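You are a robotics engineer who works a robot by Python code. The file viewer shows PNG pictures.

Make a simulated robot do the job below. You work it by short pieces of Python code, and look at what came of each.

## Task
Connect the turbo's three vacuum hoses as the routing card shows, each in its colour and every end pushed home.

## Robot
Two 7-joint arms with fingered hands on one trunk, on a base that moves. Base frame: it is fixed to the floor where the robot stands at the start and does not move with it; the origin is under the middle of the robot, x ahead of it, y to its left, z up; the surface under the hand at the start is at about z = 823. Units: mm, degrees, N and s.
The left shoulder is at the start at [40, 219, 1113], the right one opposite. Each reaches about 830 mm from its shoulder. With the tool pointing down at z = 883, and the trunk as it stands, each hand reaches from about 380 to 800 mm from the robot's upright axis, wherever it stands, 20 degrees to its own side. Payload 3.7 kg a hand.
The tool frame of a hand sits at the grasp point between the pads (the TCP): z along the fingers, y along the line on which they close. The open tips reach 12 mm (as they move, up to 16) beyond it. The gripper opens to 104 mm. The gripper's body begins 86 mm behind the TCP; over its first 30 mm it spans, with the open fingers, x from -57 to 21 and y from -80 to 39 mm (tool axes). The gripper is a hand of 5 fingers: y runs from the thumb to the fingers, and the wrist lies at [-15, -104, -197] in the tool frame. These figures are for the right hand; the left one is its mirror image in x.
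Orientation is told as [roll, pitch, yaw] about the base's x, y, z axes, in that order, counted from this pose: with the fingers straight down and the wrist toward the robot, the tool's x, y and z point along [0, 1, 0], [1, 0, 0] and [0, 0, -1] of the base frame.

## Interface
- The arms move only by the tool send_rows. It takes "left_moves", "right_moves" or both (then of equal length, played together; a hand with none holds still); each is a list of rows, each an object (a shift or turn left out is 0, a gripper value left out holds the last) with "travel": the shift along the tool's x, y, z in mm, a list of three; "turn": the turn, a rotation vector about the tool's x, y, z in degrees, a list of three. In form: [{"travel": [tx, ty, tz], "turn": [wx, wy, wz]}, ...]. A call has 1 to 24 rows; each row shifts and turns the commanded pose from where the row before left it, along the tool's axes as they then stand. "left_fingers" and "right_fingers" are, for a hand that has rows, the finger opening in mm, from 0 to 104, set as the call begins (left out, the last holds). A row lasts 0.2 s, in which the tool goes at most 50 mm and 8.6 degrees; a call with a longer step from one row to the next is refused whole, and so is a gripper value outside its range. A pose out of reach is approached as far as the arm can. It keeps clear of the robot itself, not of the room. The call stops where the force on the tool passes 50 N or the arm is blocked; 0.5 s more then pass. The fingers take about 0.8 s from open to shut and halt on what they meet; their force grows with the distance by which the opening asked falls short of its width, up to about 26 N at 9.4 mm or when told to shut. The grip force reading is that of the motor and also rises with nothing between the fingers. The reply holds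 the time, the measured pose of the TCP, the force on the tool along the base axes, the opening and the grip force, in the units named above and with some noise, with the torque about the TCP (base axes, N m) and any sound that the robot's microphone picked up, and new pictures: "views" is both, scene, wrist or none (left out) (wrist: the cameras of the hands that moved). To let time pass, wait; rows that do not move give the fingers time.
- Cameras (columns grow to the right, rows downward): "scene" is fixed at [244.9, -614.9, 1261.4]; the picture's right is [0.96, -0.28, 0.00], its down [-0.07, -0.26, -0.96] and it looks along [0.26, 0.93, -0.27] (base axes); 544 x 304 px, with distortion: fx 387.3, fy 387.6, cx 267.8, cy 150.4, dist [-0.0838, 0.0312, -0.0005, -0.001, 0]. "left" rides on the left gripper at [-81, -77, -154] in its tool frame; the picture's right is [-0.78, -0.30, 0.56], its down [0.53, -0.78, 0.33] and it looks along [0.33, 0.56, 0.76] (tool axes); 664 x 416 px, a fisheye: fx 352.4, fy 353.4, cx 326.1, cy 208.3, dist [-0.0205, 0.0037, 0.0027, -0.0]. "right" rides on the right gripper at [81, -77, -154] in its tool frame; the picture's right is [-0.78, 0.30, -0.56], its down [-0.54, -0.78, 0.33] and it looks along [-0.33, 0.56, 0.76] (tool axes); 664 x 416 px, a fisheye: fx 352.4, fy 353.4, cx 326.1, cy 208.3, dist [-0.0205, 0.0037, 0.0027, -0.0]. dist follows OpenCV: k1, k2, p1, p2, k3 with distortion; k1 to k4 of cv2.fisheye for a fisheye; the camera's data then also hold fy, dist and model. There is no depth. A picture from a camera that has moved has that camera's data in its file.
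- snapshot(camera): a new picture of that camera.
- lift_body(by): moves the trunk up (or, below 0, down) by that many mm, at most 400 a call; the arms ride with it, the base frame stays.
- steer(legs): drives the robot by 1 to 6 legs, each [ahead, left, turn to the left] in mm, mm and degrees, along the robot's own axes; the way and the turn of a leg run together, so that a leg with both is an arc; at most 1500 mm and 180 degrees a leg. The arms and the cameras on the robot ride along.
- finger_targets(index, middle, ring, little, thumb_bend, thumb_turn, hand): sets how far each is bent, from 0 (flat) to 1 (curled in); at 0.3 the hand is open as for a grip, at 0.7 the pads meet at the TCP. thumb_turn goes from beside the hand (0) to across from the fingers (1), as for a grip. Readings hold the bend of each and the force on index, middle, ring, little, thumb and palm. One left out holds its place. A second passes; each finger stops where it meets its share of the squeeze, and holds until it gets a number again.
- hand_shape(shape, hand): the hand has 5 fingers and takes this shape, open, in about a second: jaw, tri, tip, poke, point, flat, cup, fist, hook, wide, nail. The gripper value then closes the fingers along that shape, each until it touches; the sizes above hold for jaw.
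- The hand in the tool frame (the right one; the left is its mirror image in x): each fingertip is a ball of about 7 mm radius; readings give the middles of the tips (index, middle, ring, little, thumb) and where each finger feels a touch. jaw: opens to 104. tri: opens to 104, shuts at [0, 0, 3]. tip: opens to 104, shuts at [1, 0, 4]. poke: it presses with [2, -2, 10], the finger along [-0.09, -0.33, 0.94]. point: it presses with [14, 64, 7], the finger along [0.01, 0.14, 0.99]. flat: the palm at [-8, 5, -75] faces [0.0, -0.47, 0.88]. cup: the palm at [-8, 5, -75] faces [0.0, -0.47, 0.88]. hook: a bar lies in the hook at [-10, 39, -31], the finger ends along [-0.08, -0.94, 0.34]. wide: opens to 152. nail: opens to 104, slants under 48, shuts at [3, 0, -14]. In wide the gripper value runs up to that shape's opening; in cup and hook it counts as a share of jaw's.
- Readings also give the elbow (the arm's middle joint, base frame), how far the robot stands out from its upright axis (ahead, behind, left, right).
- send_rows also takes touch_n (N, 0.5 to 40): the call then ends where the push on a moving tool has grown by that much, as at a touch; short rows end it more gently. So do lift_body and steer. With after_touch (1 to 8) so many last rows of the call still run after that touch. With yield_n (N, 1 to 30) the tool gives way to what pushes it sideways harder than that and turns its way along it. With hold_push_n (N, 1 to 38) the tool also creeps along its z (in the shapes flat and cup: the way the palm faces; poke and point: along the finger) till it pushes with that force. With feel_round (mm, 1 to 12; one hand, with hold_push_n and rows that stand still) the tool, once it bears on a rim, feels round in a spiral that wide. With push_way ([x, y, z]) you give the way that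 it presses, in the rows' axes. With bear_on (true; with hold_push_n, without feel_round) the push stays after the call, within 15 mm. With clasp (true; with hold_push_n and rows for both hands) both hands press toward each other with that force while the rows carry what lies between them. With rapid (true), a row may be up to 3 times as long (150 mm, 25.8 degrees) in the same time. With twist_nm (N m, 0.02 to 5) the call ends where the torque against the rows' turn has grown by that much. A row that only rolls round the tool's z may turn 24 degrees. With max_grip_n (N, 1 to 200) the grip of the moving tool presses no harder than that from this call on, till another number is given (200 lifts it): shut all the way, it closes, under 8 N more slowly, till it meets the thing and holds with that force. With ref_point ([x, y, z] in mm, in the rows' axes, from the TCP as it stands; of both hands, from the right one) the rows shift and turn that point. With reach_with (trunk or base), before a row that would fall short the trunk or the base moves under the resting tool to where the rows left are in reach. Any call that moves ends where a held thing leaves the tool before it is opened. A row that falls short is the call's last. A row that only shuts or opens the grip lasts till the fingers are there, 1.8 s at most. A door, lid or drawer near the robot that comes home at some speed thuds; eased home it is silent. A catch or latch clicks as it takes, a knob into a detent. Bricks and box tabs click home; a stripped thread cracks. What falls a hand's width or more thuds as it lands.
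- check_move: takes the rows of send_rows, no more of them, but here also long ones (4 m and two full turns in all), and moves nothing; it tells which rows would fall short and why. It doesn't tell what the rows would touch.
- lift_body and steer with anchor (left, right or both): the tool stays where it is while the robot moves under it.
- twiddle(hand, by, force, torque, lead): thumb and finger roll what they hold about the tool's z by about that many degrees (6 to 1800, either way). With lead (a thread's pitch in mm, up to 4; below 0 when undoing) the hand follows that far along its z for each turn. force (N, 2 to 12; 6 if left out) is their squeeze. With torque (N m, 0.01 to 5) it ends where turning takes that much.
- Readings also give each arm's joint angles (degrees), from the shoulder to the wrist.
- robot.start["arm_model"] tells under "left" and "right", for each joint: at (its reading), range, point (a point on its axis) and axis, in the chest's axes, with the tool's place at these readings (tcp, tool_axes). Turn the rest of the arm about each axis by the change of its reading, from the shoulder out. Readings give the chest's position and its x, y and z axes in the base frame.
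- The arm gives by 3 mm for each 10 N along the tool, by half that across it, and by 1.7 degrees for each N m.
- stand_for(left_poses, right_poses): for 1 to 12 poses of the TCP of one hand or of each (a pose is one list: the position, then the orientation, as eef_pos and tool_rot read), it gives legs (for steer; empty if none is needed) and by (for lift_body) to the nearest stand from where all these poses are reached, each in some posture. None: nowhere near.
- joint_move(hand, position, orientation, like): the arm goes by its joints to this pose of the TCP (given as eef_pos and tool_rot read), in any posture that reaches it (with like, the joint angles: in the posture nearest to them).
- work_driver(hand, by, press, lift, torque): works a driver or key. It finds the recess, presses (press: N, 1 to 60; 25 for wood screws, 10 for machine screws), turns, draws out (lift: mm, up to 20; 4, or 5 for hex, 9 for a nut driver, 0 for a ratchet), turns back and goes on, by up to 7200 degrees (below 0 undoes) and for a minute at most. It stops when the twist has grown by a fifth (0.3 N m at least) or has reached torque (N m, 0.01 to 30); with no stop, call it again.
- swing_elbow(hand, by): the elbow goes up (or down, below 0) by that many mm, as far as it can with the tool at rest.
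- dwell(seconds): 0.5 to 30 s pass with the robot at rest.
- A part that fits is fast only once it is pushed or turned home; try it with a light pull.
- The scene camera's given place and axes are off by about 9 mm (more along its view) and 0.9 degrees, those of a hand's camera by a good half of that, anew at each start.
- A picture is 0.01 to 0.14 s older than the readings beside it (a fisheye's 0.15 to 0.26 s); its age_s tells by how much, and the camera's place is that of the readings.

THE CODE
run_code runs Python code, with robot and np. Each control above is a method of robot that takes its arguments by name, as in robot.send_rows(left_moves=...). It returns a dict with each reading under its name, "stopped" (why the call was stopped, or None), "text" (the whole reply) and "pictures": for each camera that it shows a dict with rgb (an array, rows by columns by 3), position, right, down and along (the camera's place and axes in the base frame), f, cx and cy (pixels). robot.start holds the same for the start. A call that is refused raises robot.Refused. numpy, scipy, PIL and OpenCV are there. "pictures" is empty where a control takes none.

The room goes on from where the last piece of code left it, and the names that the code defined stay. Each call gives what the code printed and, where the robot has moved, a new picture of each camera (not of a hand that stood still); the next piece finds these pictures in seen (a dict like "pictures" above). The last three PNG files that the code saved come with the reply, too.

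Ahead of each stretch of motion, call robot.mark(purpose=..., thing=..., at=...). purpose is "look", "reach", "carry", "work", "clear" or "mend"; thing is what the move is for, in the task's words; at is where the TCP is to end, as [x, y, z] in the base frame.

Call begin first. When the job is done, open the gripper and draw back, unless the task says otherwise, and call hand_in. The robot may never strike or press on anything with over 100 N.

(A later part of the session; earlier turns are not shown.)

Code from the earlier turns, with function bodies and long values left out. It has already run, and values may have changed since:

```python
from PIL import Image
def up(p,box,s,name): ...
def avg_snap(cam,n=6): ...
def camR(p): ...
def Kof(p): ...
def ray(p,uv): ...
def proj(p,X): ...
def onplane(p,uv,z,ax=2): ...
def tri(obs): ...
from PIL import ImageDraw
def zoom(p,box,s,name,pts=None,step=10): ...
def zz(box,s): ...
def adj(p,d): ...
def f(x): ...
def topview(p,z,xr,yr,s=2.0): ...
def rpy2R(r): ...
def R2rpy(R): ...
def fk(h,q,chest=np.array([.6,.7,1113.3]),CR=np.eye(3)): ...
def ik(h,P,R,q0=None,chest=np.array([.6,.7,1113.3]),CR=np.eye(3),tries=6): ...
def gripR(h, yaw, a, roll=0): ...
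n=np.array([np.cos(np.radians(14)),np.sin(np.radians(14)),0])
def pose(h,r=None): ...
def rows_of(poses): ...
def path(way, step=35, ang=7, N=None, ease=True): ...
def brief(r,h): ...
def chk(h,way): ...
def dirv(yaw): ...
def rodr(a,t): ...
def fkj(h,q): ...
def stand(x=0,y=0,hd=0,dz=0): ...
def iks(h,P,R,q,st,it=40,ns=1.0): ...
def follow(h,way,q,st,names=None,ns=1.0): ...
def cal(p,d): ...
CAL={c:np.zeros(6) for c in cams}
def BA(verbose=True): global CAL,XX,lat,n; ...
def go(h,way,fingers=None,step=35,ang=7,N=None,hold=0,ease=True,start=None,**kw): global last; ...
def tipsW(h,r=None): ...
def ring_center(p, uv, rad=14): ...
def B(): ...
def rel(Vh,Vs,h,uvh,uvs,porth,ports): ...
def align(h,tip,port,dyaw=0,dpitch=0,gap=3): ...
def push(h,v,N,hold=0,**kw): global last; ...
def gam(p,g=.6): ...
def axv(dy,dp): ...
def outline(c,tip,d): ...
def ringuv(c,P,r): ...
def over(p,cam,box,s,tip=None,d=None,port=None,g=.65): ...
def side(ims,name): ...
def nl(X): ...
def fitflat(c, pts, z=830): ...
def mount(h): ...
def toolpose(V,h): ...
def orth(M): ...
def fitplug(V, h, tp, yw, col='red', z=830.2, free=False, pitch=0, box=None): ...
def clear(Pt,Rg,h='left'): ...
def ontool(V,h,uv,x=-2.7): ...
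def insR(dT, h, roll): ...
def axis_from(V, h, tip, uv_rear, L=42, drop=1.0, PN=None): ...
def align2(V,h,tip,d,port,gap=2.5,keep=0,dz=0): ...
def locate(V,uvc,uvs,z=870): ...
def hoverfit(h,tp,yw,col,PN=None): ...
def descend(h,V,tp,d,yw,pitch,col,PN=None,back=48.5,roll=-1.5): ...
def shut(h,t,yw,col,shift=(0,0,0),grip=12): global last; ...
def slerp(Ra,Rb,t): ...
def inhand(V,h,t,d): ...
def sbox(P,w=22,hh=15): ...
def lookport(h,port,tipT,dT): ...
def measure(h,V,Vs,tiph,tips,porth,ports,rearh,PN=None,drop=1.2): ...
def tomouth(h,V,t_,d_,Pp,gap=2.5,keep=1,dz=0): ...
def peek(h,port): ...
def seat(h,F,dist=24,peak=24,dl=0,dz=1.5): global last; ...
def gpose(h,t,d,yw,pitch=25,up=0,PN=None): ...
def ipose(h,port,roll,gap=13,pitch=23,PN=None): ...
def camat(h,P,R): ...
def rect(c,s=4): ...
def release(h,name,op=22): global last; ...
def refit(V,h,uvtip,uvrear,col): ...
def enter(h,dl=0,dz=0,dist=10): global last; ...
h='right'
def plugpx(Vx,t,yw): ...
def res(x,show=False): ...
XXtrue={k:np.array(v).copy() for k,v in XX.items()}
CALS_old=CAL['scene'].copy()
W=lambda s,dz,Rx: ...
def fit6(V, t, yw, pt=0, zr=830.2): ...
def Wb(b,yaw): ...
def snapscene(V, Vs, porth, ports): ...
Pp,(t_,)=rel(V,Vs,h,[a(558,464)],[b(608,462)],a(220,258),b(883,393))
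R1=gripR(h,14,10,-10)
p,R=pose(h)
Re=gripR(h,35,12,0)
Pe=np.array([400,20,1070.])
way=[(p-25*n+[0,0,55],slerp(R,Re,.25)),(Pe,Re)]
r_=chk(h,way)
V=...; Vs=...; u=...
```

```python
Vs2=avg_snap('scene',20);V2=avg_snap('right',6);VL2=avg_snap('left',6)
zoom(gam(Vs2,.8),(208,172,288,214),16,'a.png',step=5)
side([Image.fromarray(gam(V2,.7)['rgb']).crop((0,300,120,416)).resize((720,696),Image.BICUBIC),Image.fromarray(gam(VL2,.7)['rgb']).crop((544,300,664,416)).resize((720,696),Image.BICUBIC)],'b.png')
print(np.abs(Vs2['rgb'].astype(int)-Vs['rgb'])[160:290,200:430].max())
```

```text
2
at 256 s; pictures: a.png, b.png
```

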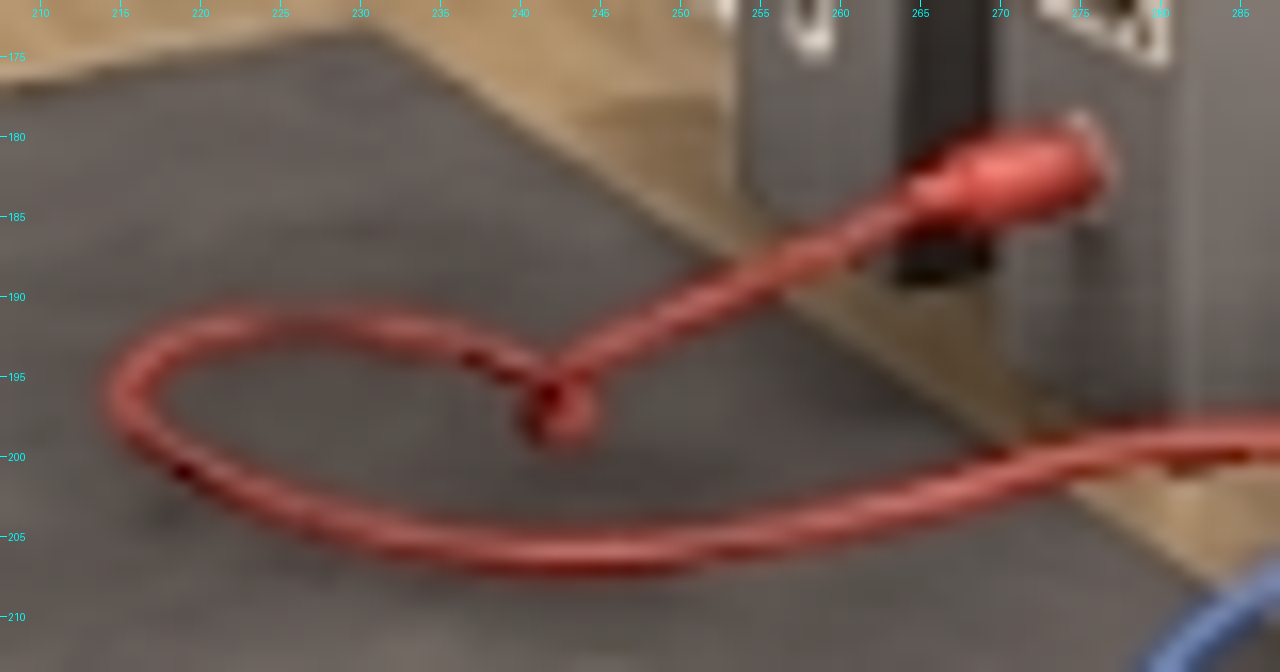

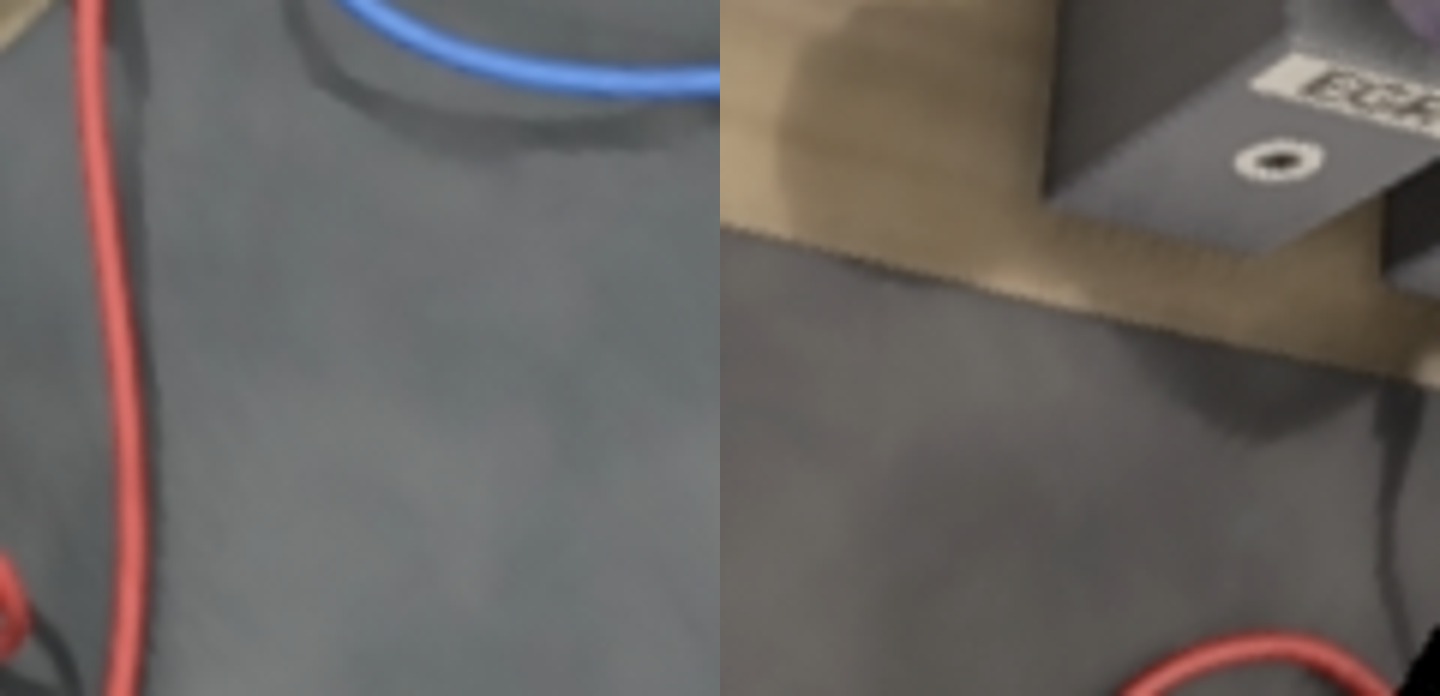

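Request:
hand_in()

```text
Handed in.
```

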